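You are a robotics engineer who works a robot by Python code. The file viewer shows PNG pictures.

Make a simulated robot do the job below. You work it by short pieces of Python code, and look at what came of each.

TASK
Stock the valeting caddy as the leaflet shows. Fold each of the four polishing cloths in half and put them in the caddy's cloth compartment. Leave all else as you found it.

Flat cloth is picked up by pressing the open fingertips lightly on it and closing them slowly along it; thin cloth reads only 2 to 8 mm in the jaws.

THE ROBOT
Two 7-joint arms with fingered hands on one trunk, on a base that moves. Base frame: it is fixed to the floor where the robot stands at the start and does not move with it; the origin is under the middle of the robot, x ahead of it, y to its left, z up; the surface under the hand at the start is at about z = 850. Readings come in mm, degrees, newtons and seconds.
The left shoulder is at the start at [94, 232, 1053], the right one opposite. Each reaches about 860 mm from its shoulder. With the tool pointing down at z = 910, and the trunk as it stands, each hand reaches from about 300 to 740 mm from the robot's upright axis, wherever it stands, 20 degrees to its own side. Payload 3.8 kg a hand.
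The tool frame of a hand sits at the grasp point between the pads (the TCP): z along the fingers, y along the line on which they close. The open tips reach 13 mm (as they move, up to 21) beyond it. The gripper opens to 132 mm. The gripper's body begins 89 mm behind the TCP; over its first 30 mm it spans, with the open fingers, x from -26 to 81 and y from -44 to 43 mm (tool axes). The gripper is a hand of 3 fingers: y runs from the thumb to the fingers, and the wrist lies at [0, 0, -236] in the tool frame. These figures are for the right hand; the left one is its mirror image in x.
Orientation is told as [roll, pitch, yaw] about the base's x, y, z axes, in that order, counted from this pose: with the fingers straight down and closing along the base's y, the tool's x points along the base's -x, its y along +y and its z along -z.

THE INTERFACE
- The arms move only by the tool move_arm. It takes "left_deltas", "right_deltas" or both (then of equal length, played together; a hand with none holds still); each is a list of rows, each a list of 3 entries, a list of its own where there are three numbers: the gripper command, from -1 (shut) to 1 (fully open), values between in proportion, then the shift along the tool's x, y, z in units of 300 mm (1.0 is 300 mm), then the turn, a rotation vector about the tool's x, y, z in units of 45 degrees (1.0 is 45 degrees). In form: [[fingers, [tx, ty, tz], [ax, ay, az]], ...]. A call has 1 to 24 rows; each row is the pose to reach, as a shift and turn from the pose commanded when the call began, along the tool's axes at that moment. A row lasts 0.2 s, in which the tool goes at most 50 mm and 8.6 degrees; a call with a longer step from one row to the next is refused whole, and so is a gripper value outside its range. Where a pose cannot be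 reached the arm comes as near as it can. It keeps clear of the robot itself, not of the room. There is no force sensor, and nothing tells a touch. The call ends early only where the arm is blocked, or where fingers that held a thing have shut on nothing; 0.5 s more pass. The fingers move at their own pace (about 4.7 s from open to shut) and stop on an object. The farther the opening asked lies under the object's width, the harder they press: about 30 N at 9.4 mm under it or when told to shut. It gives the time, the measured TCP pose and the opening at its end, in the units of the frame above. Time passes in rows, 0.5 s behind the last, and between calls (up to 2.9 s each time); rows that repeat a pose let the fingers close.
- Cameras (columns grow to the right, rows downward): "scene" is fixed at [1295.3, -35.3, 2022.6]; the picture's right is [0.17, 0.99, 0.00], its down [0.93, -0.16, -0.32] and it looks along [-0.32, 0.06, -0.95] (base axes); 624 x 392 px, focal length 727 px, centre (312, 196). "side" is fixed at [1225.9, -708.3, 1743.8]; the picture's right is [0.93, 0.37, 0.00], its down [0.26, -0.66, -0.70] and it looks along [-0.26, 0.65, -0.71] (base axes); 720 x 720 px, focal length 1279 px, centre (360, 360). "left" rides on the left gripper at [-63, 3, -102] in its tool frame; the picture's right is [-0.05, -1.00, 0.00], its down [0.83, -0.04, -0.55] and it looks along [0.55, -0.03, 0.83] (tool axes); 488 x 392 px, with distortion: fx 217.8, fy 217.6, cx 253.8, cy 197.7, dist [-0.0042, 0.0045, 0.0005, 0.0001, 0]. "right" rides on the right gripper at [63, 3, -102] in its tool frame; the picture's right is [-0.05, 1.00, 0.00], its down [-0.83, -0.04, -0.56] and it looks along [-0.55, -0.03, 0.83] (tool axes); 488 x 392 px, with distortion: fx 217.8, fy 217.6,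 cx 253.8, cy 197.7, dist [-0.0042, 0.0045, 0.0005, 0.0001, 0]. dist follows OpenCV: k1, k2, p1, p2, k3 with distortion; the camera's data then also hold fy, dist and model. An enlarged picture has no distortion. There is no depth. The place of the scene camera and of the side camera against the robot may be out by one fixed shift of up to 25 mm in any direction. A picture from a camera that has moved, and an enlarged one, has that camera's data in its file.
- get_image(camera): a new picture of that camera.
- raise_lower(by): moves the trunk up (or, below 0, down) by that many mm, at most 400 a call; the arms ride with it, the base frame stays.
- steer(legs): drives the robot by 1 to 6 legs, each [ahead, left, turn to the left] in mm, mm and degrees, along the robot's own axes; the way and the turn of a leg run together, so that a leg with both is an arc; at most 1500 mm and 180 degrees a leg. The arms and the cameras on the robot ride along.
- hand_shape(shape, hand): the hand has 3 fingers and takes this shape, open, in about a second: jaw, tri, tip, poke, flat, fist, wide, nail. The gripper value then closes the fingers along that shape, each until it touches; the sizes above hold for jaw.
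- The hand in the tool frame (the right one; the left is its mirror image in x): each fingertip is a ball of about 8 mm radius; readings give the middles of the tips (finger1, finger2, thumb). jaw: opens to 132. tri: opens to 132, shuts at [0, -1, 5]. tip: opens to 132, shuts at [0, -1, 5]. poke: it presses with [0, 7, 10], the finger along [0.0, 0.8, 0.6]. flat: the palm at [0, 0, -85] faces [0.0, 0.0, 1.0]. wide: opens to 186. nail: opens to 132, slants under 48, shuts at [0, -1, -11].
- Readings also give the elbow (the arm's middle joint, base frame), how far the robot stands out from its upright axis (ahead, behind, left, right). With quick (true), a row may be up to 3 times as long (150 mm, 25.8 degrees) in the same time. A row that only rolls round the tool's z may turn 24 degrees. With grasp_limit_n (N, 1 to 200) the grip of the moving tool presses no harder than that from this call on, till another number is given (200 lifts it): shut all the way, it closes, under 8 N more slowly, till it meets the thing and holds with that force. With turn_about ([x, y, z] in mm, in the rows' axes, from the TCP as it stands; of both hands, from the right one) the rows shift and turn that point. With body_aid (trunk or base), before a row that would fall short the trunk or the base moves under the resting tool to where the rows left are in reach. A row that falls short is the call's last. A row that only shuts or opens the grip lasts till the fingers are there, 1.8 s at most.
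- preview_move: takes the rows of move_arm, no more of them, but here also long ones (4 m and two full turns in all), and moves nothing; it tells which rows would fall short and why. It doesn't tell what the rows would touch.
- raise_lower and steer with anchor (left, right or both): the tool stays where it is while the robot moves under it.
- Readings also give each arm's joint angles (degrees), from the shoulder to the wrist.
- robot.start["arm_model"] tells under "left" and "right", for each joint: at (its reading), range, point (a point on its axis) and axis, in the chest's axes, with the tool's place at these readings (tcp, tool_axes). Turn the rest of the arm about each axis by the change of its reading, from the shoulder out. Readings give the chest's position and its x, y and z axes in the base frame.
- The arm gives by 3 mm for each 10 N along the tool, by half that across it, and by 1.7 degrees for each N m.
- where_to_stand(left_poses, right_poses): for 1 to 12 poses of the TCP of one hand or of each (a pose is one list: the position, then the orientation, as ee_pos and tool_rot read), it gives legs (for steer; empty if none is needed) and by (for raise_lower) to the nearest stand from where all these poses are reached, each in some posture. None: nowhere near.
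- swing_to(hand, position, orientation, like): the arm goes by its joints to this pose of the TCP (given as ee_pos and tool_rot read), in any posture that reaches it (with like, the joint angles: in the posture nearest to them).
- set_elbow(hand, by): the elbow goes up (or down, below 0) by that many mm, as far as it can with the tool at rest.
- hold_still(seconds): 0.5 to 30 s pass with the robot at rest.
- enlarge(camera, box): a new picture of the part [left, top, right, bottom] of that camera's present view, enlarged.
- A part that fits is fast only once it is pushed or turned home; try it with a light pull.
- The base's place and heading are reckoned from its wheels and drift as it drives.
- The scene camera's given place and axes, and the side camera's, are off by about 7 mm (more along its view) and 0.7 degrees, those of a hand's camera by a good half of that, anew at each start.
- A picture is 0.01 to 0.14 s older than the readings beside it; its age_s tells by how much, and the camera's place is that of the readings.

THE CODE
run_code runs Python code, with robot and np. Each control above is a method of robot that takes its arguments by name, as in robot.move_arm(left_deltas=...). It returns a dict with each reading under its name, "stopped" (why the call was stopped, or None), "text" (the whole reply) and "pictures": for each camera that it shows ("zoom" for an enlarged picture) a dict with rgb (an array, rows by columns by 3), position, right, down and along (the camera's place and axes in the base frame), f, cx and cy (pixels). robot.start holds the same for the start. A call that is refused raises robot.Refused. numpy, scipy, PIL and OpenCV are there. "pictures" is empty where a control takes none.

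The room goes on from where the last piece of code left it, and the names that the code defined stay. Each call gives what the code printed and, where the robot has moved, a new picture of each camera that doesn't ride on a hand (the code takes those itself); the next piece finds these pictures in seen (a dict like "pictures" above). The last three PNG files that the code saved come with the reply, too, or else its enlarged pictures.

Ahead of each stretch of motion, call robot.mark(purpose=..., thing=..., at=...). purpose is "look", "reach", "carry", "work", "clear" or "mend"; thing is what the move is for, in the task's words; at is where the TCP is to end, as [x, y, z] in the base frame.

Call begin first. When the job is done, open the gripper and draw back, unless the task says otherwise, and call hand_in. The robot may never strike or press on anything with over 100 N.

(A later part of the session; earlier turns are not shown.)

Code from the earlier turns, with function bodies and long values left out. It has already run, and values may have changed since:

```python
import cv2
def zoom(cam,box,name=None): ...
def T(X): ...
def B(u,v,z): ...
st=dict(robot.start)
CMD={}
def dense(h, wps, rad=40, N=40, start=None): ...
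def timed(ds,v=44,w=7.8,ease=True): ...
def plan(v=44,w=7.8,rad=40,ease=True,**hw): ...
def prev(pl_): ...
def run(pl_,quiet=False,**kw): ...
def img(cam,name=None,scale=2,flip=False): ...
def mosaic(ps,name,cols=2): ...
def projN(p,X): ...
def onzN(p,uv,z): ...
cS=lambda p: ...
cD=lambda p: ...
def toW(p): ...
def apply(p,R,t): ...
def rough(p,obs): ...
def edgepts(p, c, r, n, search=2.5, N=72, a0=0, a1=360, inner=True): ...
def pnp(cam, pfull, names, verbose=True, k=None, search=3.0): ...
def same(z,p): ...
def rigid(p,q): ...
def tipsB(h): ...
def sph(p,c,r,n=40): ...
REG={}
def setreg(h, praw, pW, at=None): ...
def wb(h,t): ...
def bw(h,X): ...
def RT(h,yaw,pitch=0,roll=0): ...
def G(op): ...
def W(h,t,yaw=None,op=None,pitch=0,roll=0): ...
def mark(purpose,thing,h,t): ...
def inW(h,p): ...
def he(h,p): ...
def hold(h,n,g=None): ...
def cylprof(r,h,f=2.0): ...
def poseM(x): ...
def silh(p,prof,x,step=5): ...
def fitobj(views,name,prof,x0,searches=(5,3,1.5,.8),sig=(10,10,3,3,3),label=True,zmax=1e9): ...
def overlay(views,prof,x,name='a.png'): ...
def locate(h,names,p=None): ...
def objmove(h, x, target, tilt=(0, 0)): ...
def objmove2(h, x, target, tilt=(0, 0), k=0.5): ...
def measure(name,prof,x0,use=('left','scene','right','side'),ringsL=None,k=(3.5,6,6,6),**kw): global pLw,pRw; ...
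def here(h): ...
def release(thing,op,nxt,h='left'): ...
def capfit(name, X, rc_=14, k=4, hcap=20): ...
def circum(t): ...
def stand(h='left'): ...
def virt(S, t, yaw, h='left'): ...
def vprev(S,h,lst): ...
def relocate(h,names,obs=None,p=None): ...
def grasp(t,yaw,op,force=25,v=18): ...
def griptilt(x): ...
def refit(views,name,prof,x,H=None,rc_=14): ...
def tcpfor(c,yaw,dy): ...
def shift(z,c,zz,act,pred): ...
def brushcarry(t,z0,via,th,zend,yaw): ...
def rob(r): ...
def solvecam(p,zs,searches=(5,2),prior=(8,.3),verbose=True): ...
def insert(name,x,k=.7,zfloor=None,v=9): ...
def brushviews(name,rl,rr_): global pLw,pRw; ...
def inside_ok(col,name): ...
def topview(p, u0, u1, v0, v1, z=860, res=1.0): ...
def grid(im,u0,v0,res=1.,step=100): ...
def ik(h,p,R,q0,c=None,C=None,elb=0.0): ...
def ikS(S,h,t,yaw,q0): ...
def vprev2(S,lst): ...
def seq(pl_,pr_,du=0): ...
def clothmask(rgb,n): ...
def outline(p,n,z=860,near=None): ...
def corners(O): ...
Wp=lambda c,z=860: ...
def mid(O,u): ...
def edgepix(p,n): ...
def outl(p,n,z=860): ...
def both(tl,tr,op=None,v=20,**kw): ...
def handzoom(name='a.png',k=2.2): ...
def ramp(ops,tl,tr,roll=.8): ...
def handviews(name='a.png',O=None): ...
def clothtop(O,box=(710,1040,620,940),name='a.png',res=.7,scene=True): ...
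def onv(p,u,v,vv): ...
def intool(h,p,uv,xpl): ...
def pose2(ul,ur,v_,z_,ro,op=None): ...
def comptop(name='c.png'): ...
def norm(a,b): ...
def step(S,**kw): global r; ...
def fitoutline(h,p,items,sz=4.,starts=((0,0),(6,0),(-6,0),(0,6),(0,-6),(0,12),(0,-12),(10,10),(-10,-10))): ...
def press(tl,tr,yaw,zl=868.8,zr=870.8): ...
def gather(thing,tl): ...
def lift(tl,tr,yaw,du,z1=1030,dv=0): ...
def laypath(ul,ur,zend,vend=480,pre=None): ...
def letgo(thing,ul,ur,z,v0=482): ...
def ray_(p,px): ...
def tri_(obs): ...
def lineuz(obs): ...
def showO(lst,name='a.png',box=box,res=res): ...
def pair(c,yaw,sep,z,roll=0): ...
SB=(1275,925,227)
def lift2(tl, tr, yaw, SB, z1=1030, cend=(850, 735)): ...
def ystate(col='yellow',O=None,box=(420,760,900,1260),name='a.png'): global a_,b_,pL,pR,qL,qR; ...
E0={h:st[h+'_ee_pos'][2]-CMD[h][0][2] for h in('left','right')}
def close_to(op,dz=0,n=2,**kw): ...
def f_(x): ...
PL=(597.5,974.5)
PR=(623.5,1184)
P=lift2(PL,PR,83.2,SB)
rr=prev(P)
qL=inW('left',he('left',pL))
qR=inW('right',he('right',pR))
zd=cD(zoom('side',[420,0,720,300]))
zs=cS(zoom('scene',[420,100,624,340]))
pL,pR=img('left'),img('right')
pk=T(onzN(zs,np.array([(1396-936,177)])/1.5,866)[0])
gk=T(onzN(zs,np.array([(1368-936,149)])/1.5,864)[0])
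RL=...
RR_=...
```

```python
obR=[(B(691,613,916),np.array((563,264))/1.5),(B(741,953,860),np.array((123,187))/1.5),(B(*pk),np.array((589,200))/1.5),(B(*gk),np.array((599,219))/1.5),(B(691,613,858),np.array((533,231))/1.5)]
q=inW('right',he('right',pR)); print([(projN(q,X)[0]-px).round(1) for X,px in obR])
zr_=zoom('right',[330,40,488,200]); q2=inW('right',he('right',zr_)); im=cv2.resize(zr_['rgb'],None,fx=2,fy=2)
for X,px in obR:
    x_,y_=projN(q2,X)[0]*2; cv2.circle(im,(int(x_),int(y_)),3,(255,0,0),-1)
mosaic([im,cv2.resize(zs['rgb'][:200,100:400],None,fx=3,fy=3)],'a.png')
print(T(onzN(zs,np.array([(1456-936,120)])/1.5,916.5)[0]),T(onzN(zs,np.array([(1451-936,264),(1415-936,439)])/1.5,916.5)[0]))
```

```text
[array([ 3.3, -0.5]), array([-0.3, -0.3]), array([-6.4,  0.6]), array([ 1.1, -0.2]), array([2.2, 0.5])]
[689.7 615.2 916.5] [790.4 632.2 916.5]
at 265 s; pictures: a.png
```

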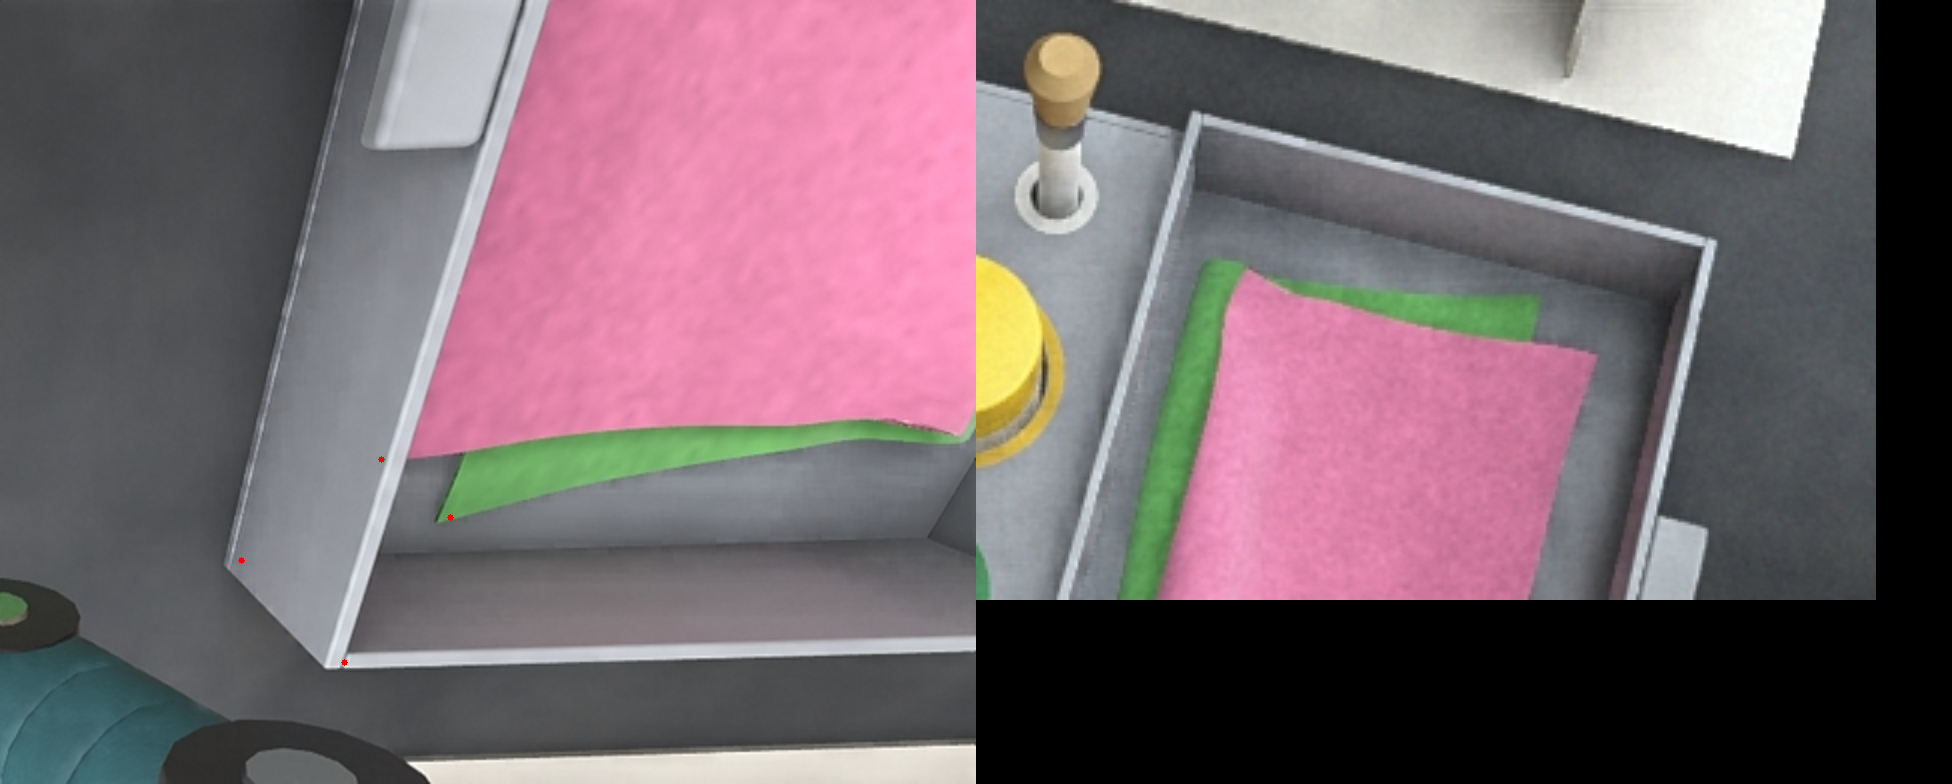

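```python
obR=[(B(689.7,615.2,916.5),np.array((563,264))/1.5),(B(742,953,860),np.array((123,187))/1.5),(B(*gk),np.array((599,219))/1.5),(B(689.7,615.2,858),np.array((533,231))/1.5)]
REG['right']=rough(he('right',pR),obR); print(here('left'),here('right'),REG['right'][1][2])
def laypath2(ul,ur,zend,vend=480):
    prof_=[(665,1008,0),(615,988,0),(572,965,2),(546,947,4),(522,zend+31,7),(498,zend+10,10),(vend,zend,12)]
    d={h:[W(h,(u,v_,z_),180,None,0,ro) for v_,z_,ro in prof_] for h,u in(('left',ul),('right',ur))}
    A=timed([dense(h,d[h][:1],50) for h in d],v=22,ease=False)
    Bp=timed([dense(h,d[h][1:],15,start=a[-1]) for h,a in zip(d,A)],v=15,ease=False)
    return {h:a+b for h,a,b in zip(d,A,Bp)}
UL,UR=956,744
print('sep',np.linalg.norm((wb('left',(UL,480,896))-wb('right',(UR,480,896)))[:2]),np.linalg.norm((wb('left',(UL,665,1000))-wb('right',(UR,665,1000)))[:2]))
P=laypath2(UL,UR,896); rr=prev(P)
print(np.array([np.r_[bw('left',a[0]),bw('right',b[0])] for a,b in zip(P['left'],P['right'])]).round())
```

```text
rough [43.9  5.2  9.2 -3.5] 0.9912946106534264
[ 956.8  743.3 1028.7] [ 743.5  744.1 1025.7] 9.220808051873746
sep 211.44565410271866 210.8728624211868
19 rows; every row is in reach
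left fingertips at the last pose, as now bent (base frame): [[1029.0, 33.0, 894.0], [1051.0, 23.0, 895.0], [1044.0, 38.0, 895.0]]
right fingertips at the last pose, as now bent (base frame): [[854.0, 100.0, 884.0], [832.0, 109.0, 885.0], [847.0, 115.0, 885.0]]
[[ 957.  724. 1024.  744.  724. 1021.]
 [ 956.  704. 1018.  744.  705. 1017.]
 [ 956.  685. 1013.  744.  685. 1012.]
 [ 956.  665. 1008.  744.  665. 1008.]
 [ 956.  652. 1003.  744.  652. 1003.]
 [ 956.  638.  997.  744.  638.  997.]
 [ 956.  625.  992.  744.  625.  992.]
 [ 956.  611.  986.  744.  611.  986.]
 [ 956.  598.  979.  744.  598.  979.]
 [ 956.  586.  972.  744.  586.  972.]
 [ 956.  573.  965.  744.  573.  965.]
 [ 956.  561.  957.  744.  561.  957.]
 [ 956.  549.  949.  744.  549.  949.]
 [ 956.  538.  940.  744.  538.  940.]
 [ 956.  526.  931.  744.  526.  931.]
 [ 956.  515.  921.  744.  515.  921.]
 [ 956.  504.  912.  744.  504.  912.]
 [ 956.  493.  903.  744.  493.  903.]
 [ 956.  480.  896.  744.  480.  896.]]
at 265 s; pictures: scene, side
```

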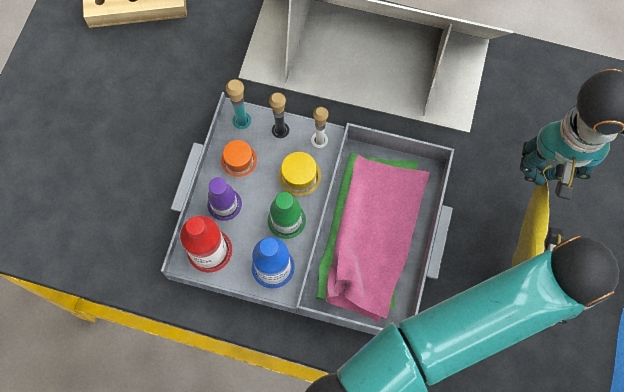

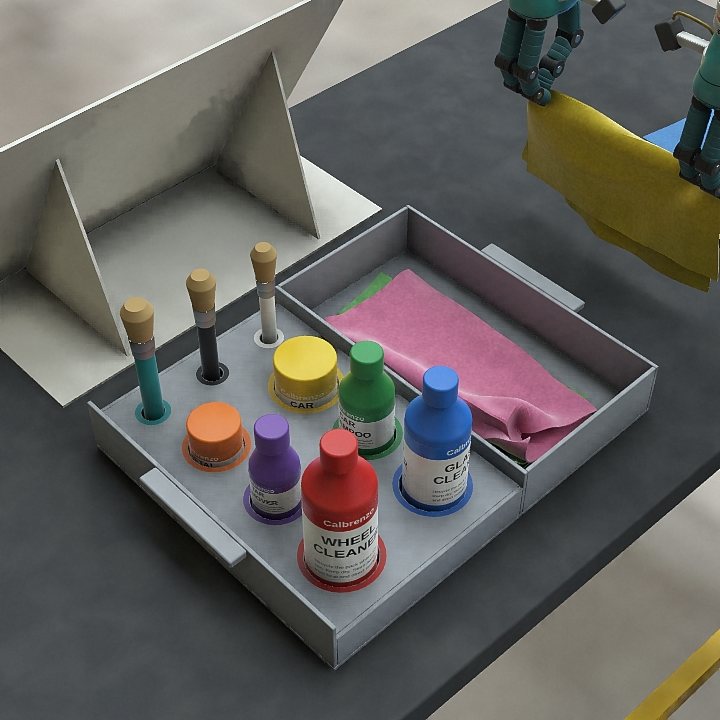

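```python
mark('carry','folded yellow polishing cloth into the cloth compartment','left',(UL,480,896))
r=run(P)
handviews('a.png'); comptop()
```

```text
left err [ 0.2 -0.4  0.2] [0.1 0.2 0.2]
right err [-0.1 -0.4  0.2] [ 0.2 -0.1  0. ]
t 269.3 stopped None base [1501.9, 343.4, -154.2] chest [1458.8, 322.5, 1035.4] trunk [-336.0, 145.0]
  left [1042.6, 34.3, 897.1] [12.0, -0.2, 159.3] open 2.8 q [131.4, 50.0, -84.4, 94.5, -84.8, 92.1, -64.3] elb [1287.2, -116.1, 1135.2]
  right [845.5, 111.5, 887.0] [11.8, 0.0, 158.9] open 4.7 q [124.2, 40.8, -78.0, 53.6, 97.7, -82.9, -2.8] elb [1009.8, 415.0, 1091.0]
at 269 s; pictures: scene, side, a.png, c.png
```

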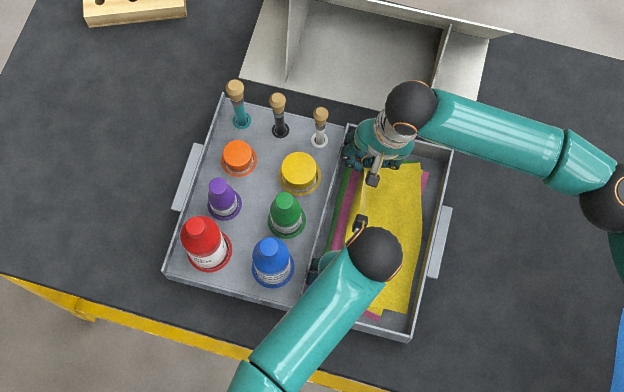

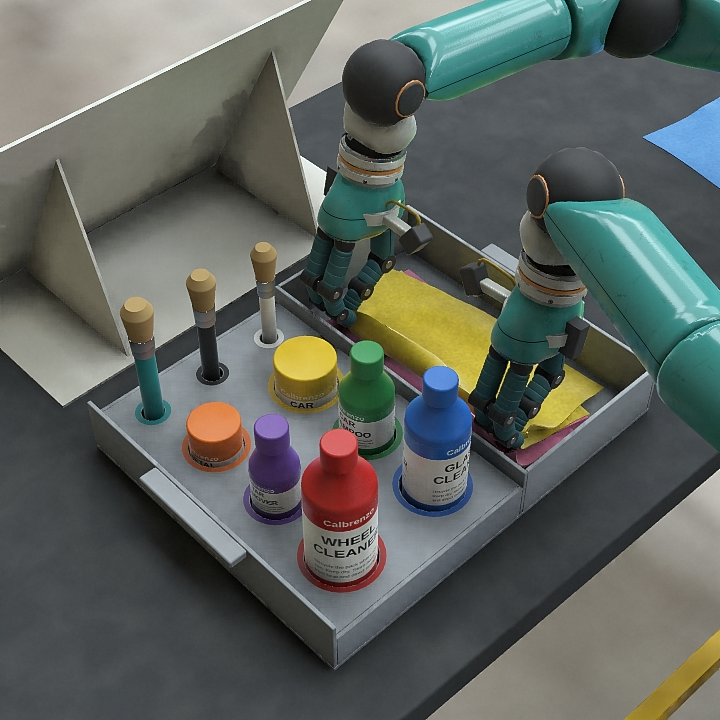

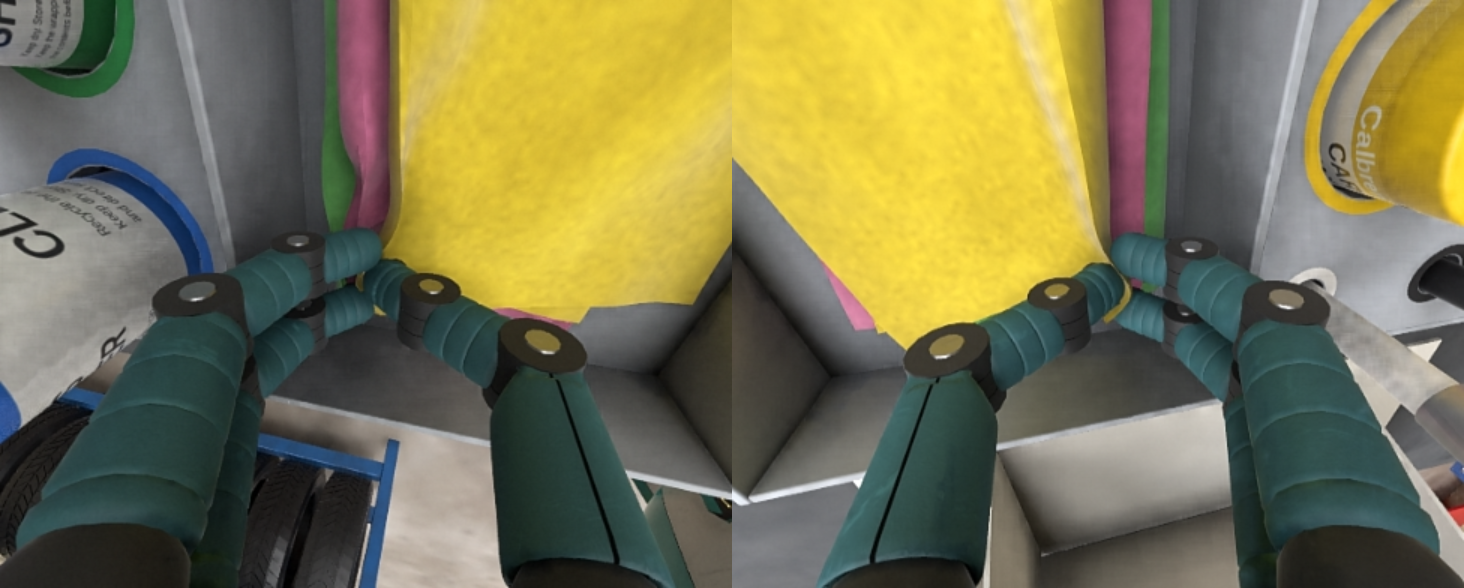

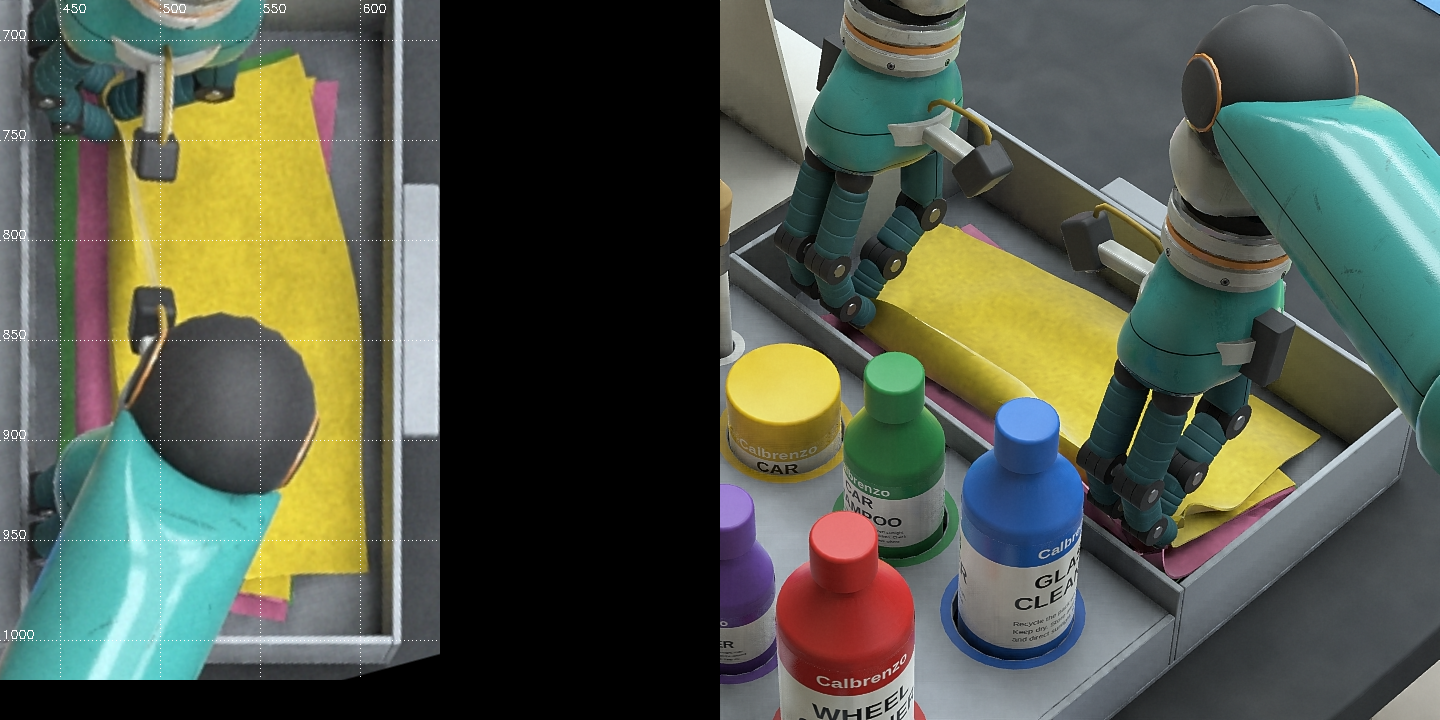

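```python
mark('work','even up the halves of the yellow polishing cloth','left',(942,478,893))
r=run({'left':[W('left',(UL,481,897),180,15,0,12)]},quiet=True)
P=plan(left=[W('left',(UL,480,922),180,15,0,11),W('left',(942,514,924),180,15,0,8)],v=16,rad=10)
r=run(P)
handviews('a.png'); comptop()
```

```text
left err [ 0.2 -0.2  0.1] [-0.1  0.1  0.1]
t 271.6 stopped None base [1501.9, 343.4, -154.2] chest [1458.8, 322.5, 1035.4] trunk [-336.0, 145.0]
  left [1041.7, 71.3, 925.0] [8.1, -0.1, 159.2] open 14.3 q [133.4, 46.6, -81.2, 90.8, -79.7, 94.6, -63.6] elb [1275.0, -97.9, 1145.1]
  right [845.6, 111.5, 887.0] [11.8, -0.1, 158.9] open 4.7 q [124.2, 40.9, -78.0, 53.8, 97.6, -82.8, -2.6] elb [1009.0, 416.0, 1091.2]
at 272 s; pictures: scene, side, a.png, c.png
```

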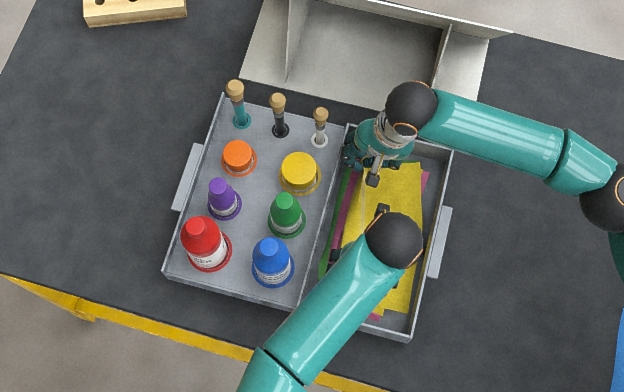

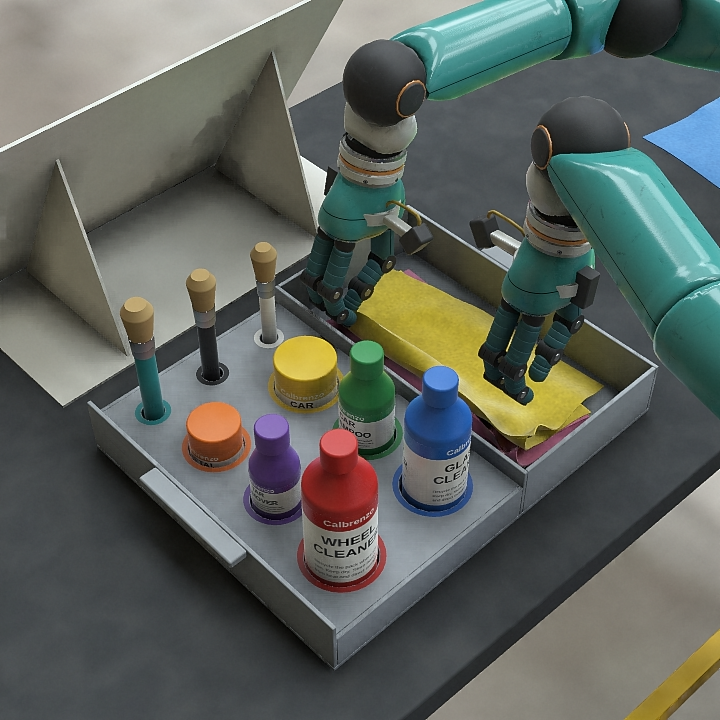

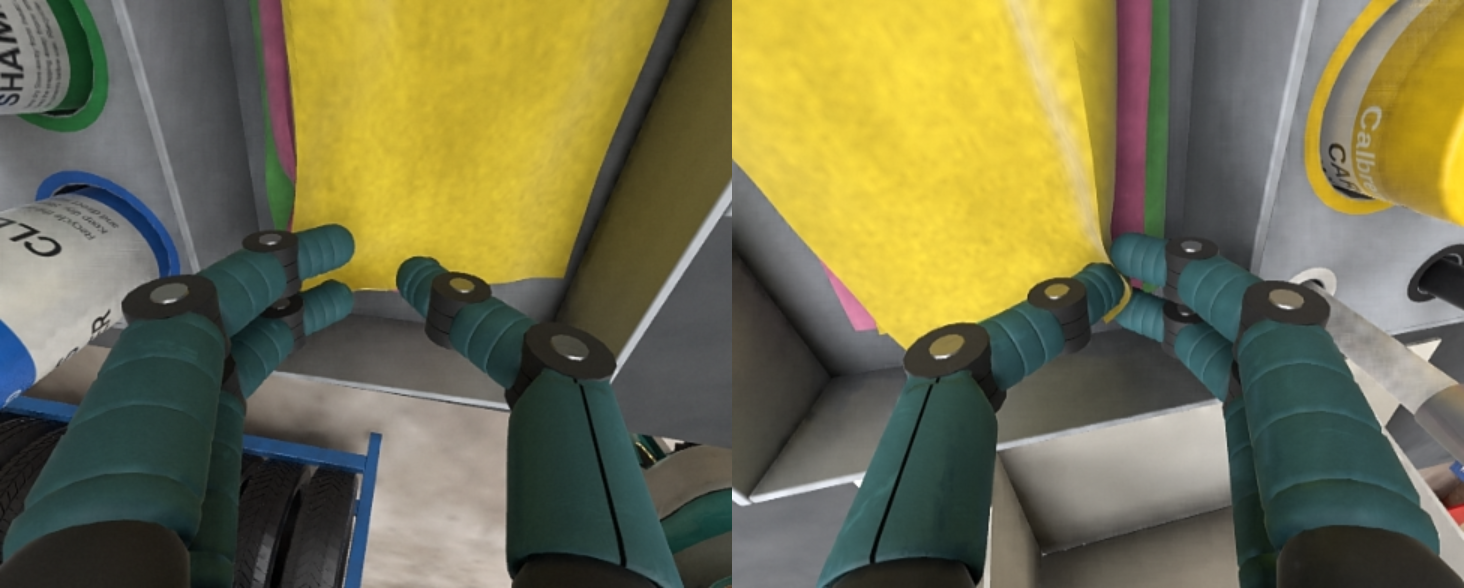

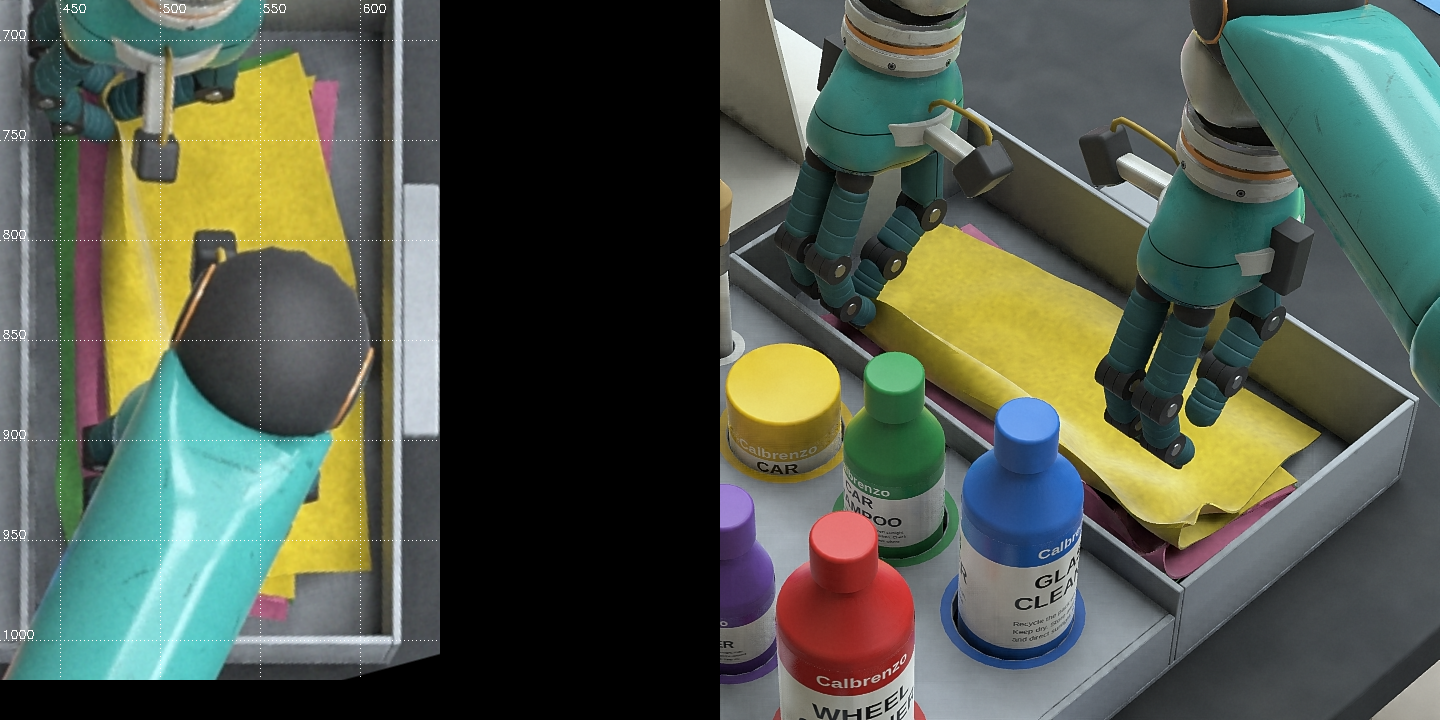

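```python
zd=cD(zoom('side',[490,370,620,480])); zs=cS(zoom('scene',[325,270,425,335])); zl=zoom('left',[170,120,400,230])
mosaic([zd['rgb'],cv2.resize(zs['rgb'],None,fx=1.5,fy=1.5),cv2.resize(zl['rgb'],None,fx=1.8,fy=1.8)],'a.png',2)
```

```text
at 272 s; pictures: a.png
```

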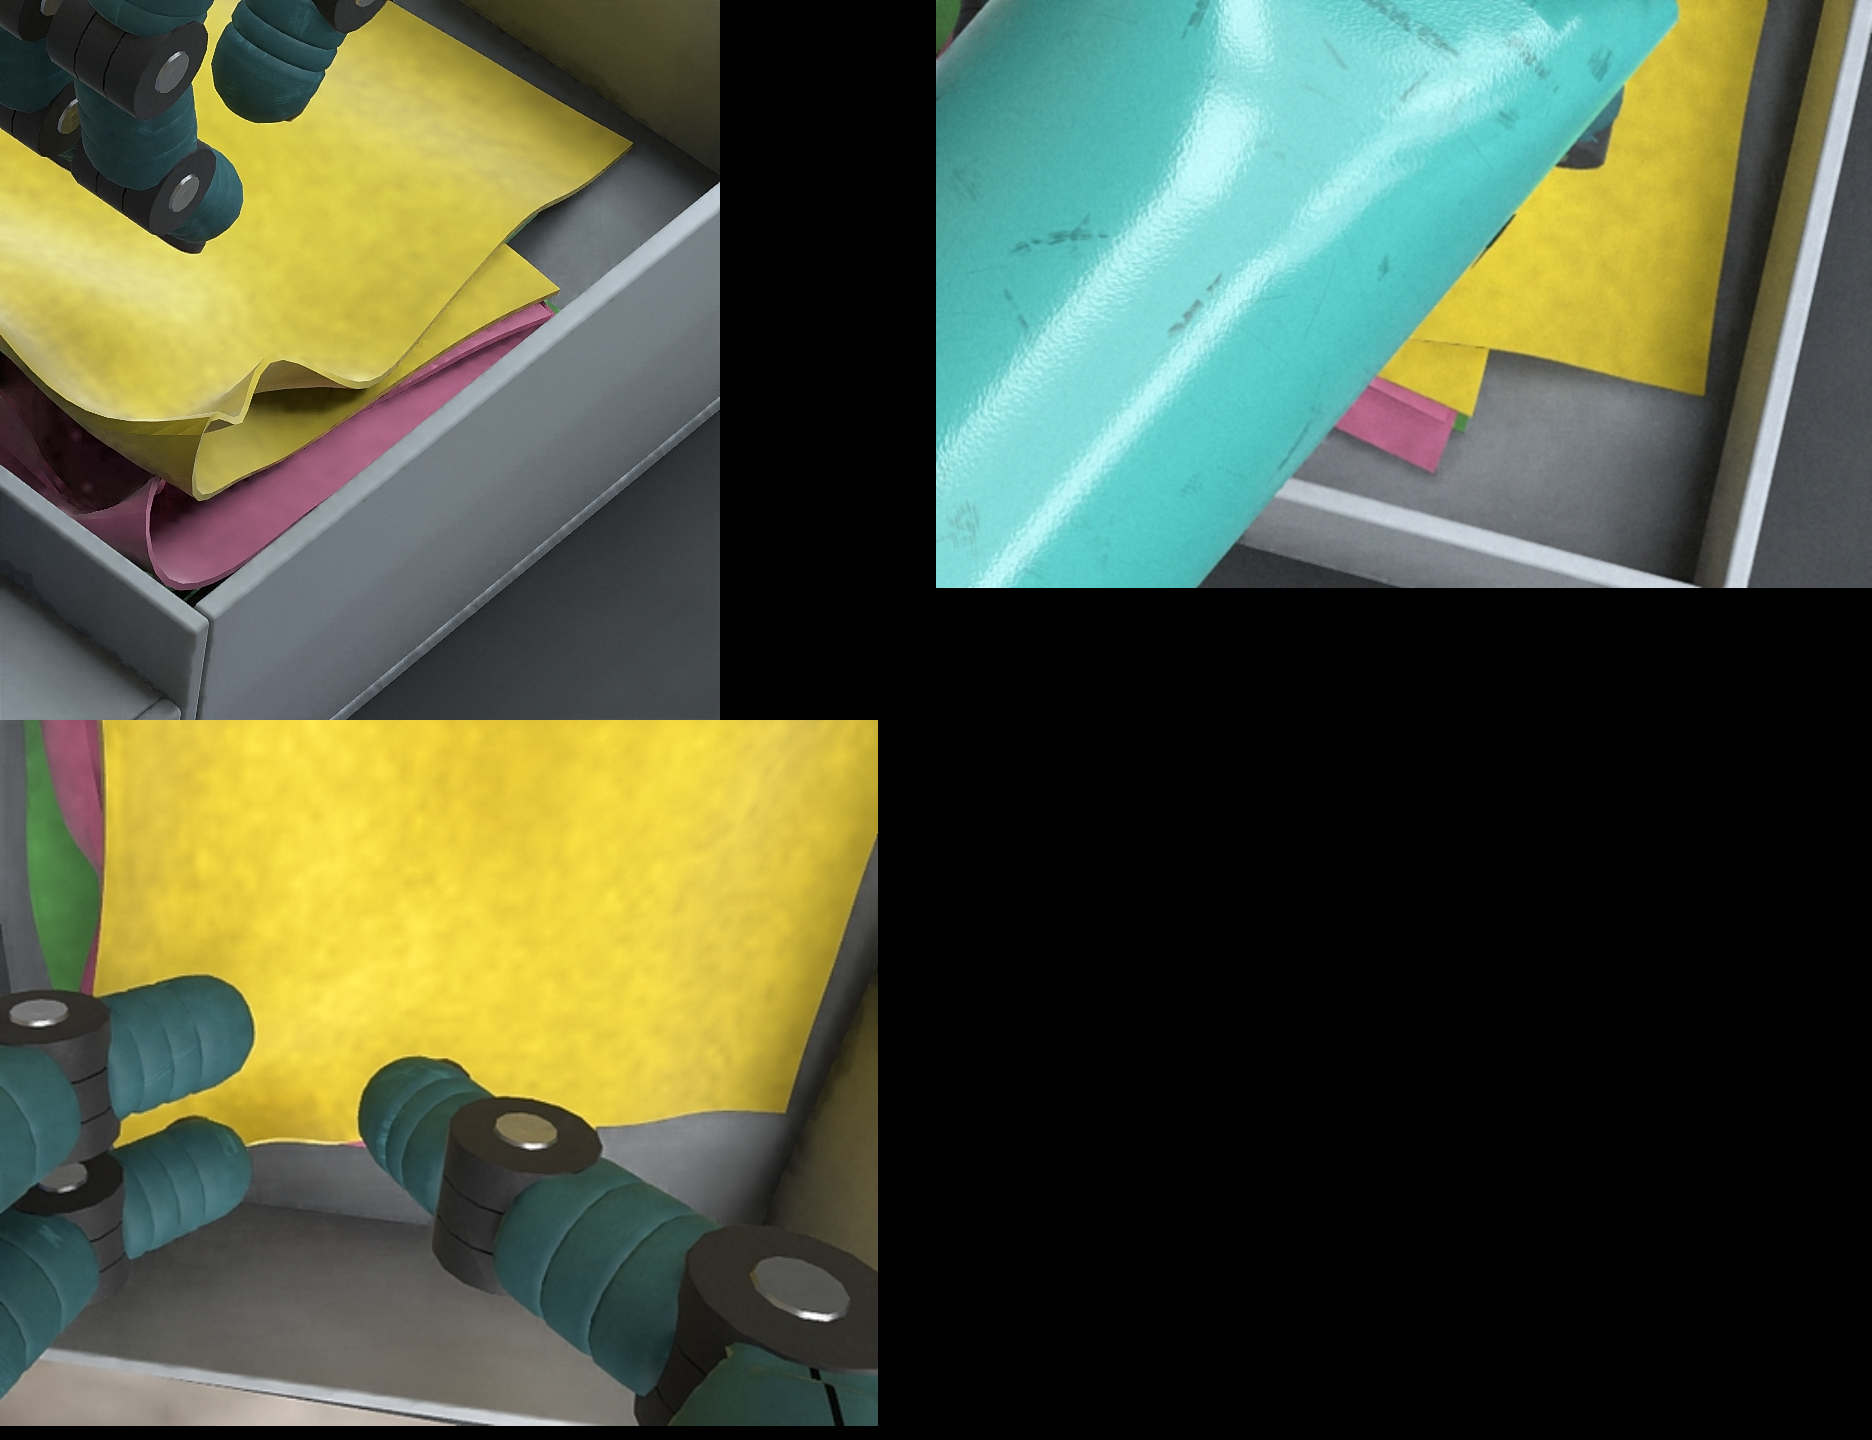

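```python
E0['left']=st['left_ee_pos'][2]-CMD['left'][0][2]
P={'left':[W('left',t_,180,15,0,8) for t_ in[(942,514,910),(942,514,898),(942,513,892),(942.5,508,890.5),(943,502,890.5),(943.5,497,890.5)]]}
r=run(P); print('give',round(st['left_ee_pos'][2]-CMD['left'][0][2]-E0['left'],1))
def nearend(name='a.png'):
    zd=cD(zoom('side',[470,350,620,480])); zs=cS(zoom('scene',[290,110,470,345]))
    mosaic([zd['rgb'],grid(topview(zs,680,1020,420,640,z=872,res=.5),680,420,.5,50),cv2.resize(img('left')['rgb'],None,fx=1.5,fy=1.5),cv2.resize(img('right')['rgb'],None,fx=1.5,fy=1.5)],name,2)
nearend()
```

```text
left err [ 0.5  0.  -0.1] [-0.1  0.1  0. ]
t 273.1 stopped None base [1501.9, 343.4, -154.2] chest [1458.8, 322.5, 1035.4] trunk [-336.0, 145.0]
  left [1037.4, 55.1, 891.3] [8.1, -0.1, 159.1] open 14.3 q [130.7, 47.7, -83.7, 91.4, -82.0, 91.0, -65.0] elb [1276.9, -107.0, 1130.0]
  right [845.6, 111.6, 887.1] [11.8, -0.1, 158.9] open 4.7 q [124.2, 40.9, -78.0, 53.8, 97.6, -82.8, -2.6] elb [1009.0, 416.0, 1091.2]
give -0.2
at 273 s; pictures: scene, side, a.png
```

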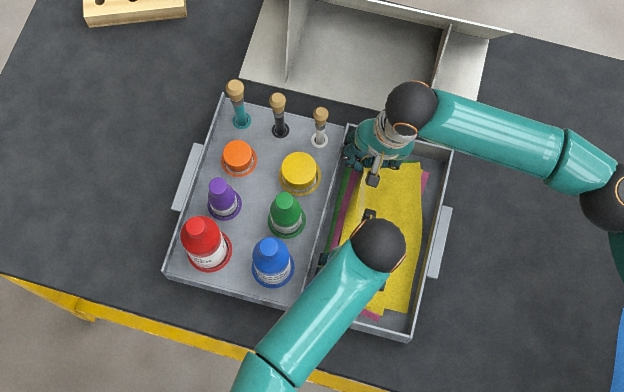

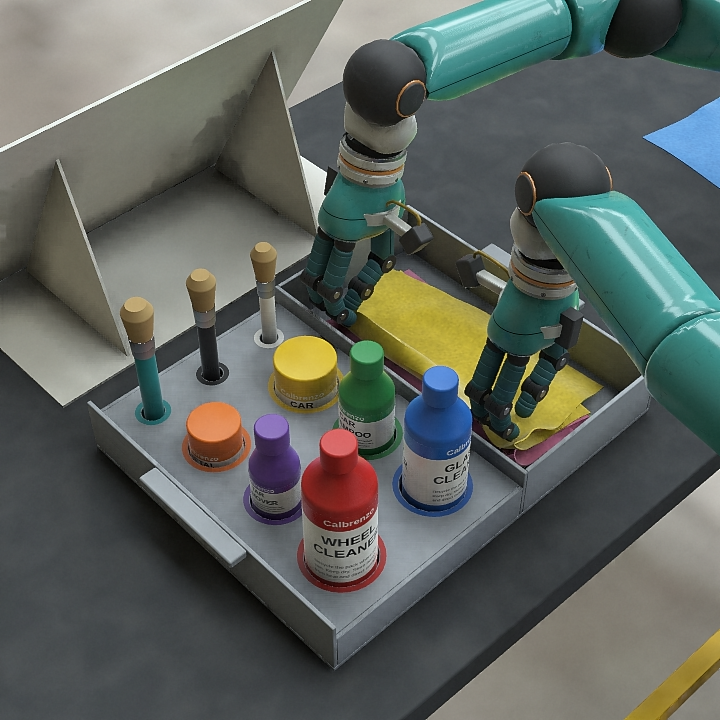

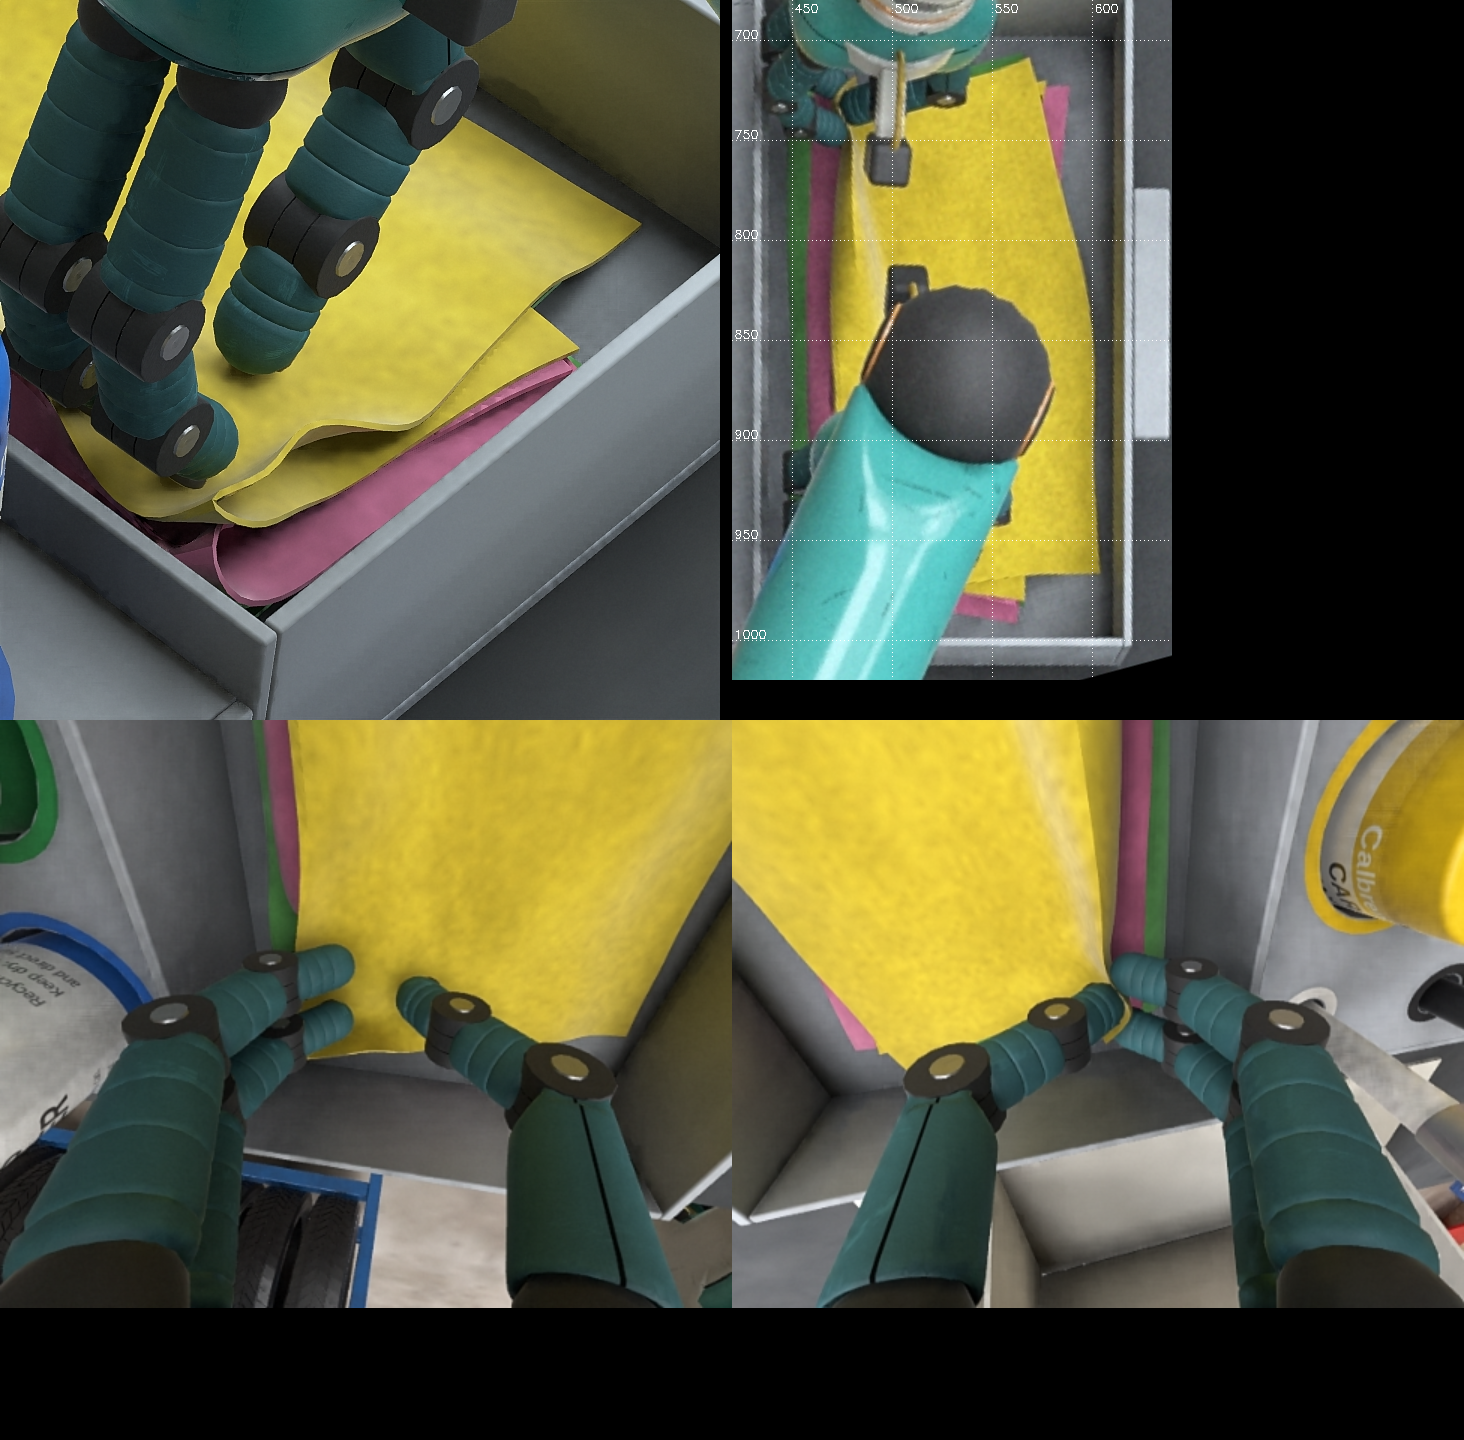

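```python
P={'left':[W('left',t_,180,15,0,7) for t_ in[(943,501,901),(942,514,901),(942,515,891),(942,515,886),(942,515,884.5)]]}
r=run(P); print('give',round(st['left_ee_pos'][2]-CMD['left'][0][2]-E0['left'],1))
nearend()
```

```text
left err [ 0.5 -0.1  0.4] [-0.1 -0.2  0.1]
t 274.4 stopped None base [1501.9, 343.4, -154.2] chest [1458.7, 322.6, 1035.4] trunk [-336.0, 145.0]
  left [1042.4, 72.3, 885.8] [7.0, 0.2, 159.2] open 14.3 q [130.2, 46.4, -83.2, 92.4, -81.4, 90.7, -62.8] elb [1271.8, -102.1, 1126.8]
  right [845.5, 111.6, 887.0] [11.8, -0.1, 158.9] open 4.7 q [124.2, 40.9, -78.0, 53.8, 97.6, -82.8, -2.6] elb [1009.0, 416.0, 1091.2]
give 0.3
at 274 s; pictures: scene, side, a.png
```

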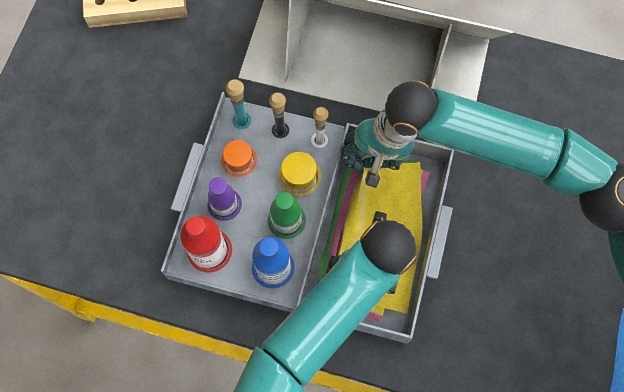

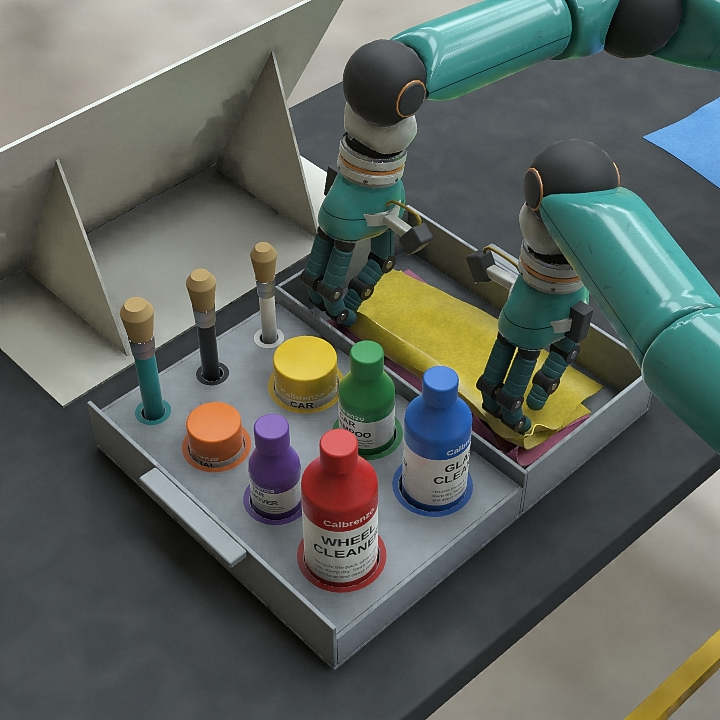

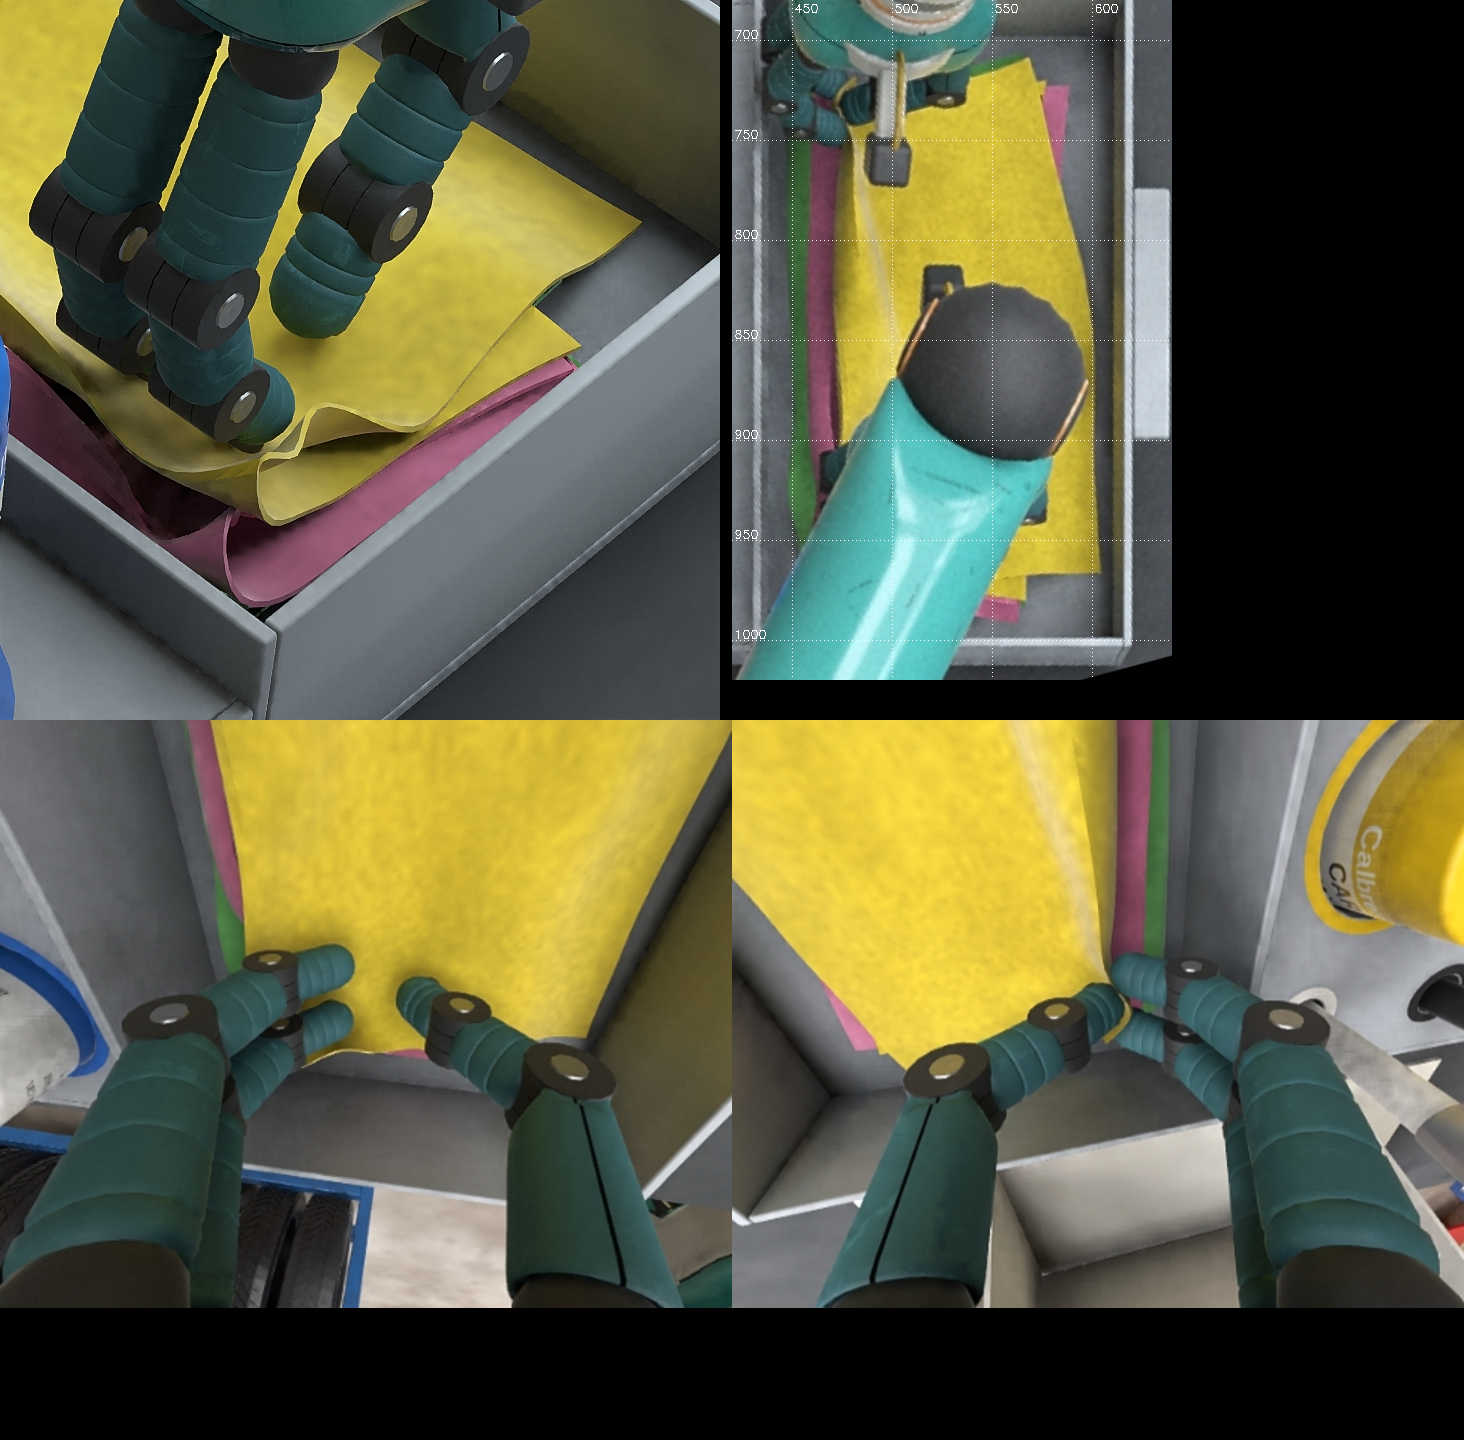

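```python
P={'left':[W('left',t_,180,15,0,7) for t_ in[(942,513,883.5),(942.5,508,883.3),(943,503,883.3)]]}
r=run(P); print('give',round(st['left_ee_pos'][2]-CMD['left'][0][2]-E0['left'],1))
nearend()
```

```text
left err [ 0.4 -0.2  0.6] [-0.1 -0.2  0.1]
t 275.3 stopped None base [1501.9, 343.4, -154.2] chest [1458.8, 322.5, 1035.4] trunk [-336.0, 145.0]
  left [1038.9, 60.7, 884.8] [7.0, 0.2, 159.2] open 14.3 q [129.7, 47.3, -83.2, 91.5, -81.8, 90.7, -64.6] elb [1276.1, -107.0, 1124.9]
  right [845.6, 111.5, 887.0] [11.8, -0.1, 158.9] open 4.7 q [124.2, 40.9, -78.0, 53.8, 97.6, -82.8, -2.6] elb [1009.0, 416.0, 1091.2]
give 0.5
at 275 s; pictures: scene, side, a.png
```

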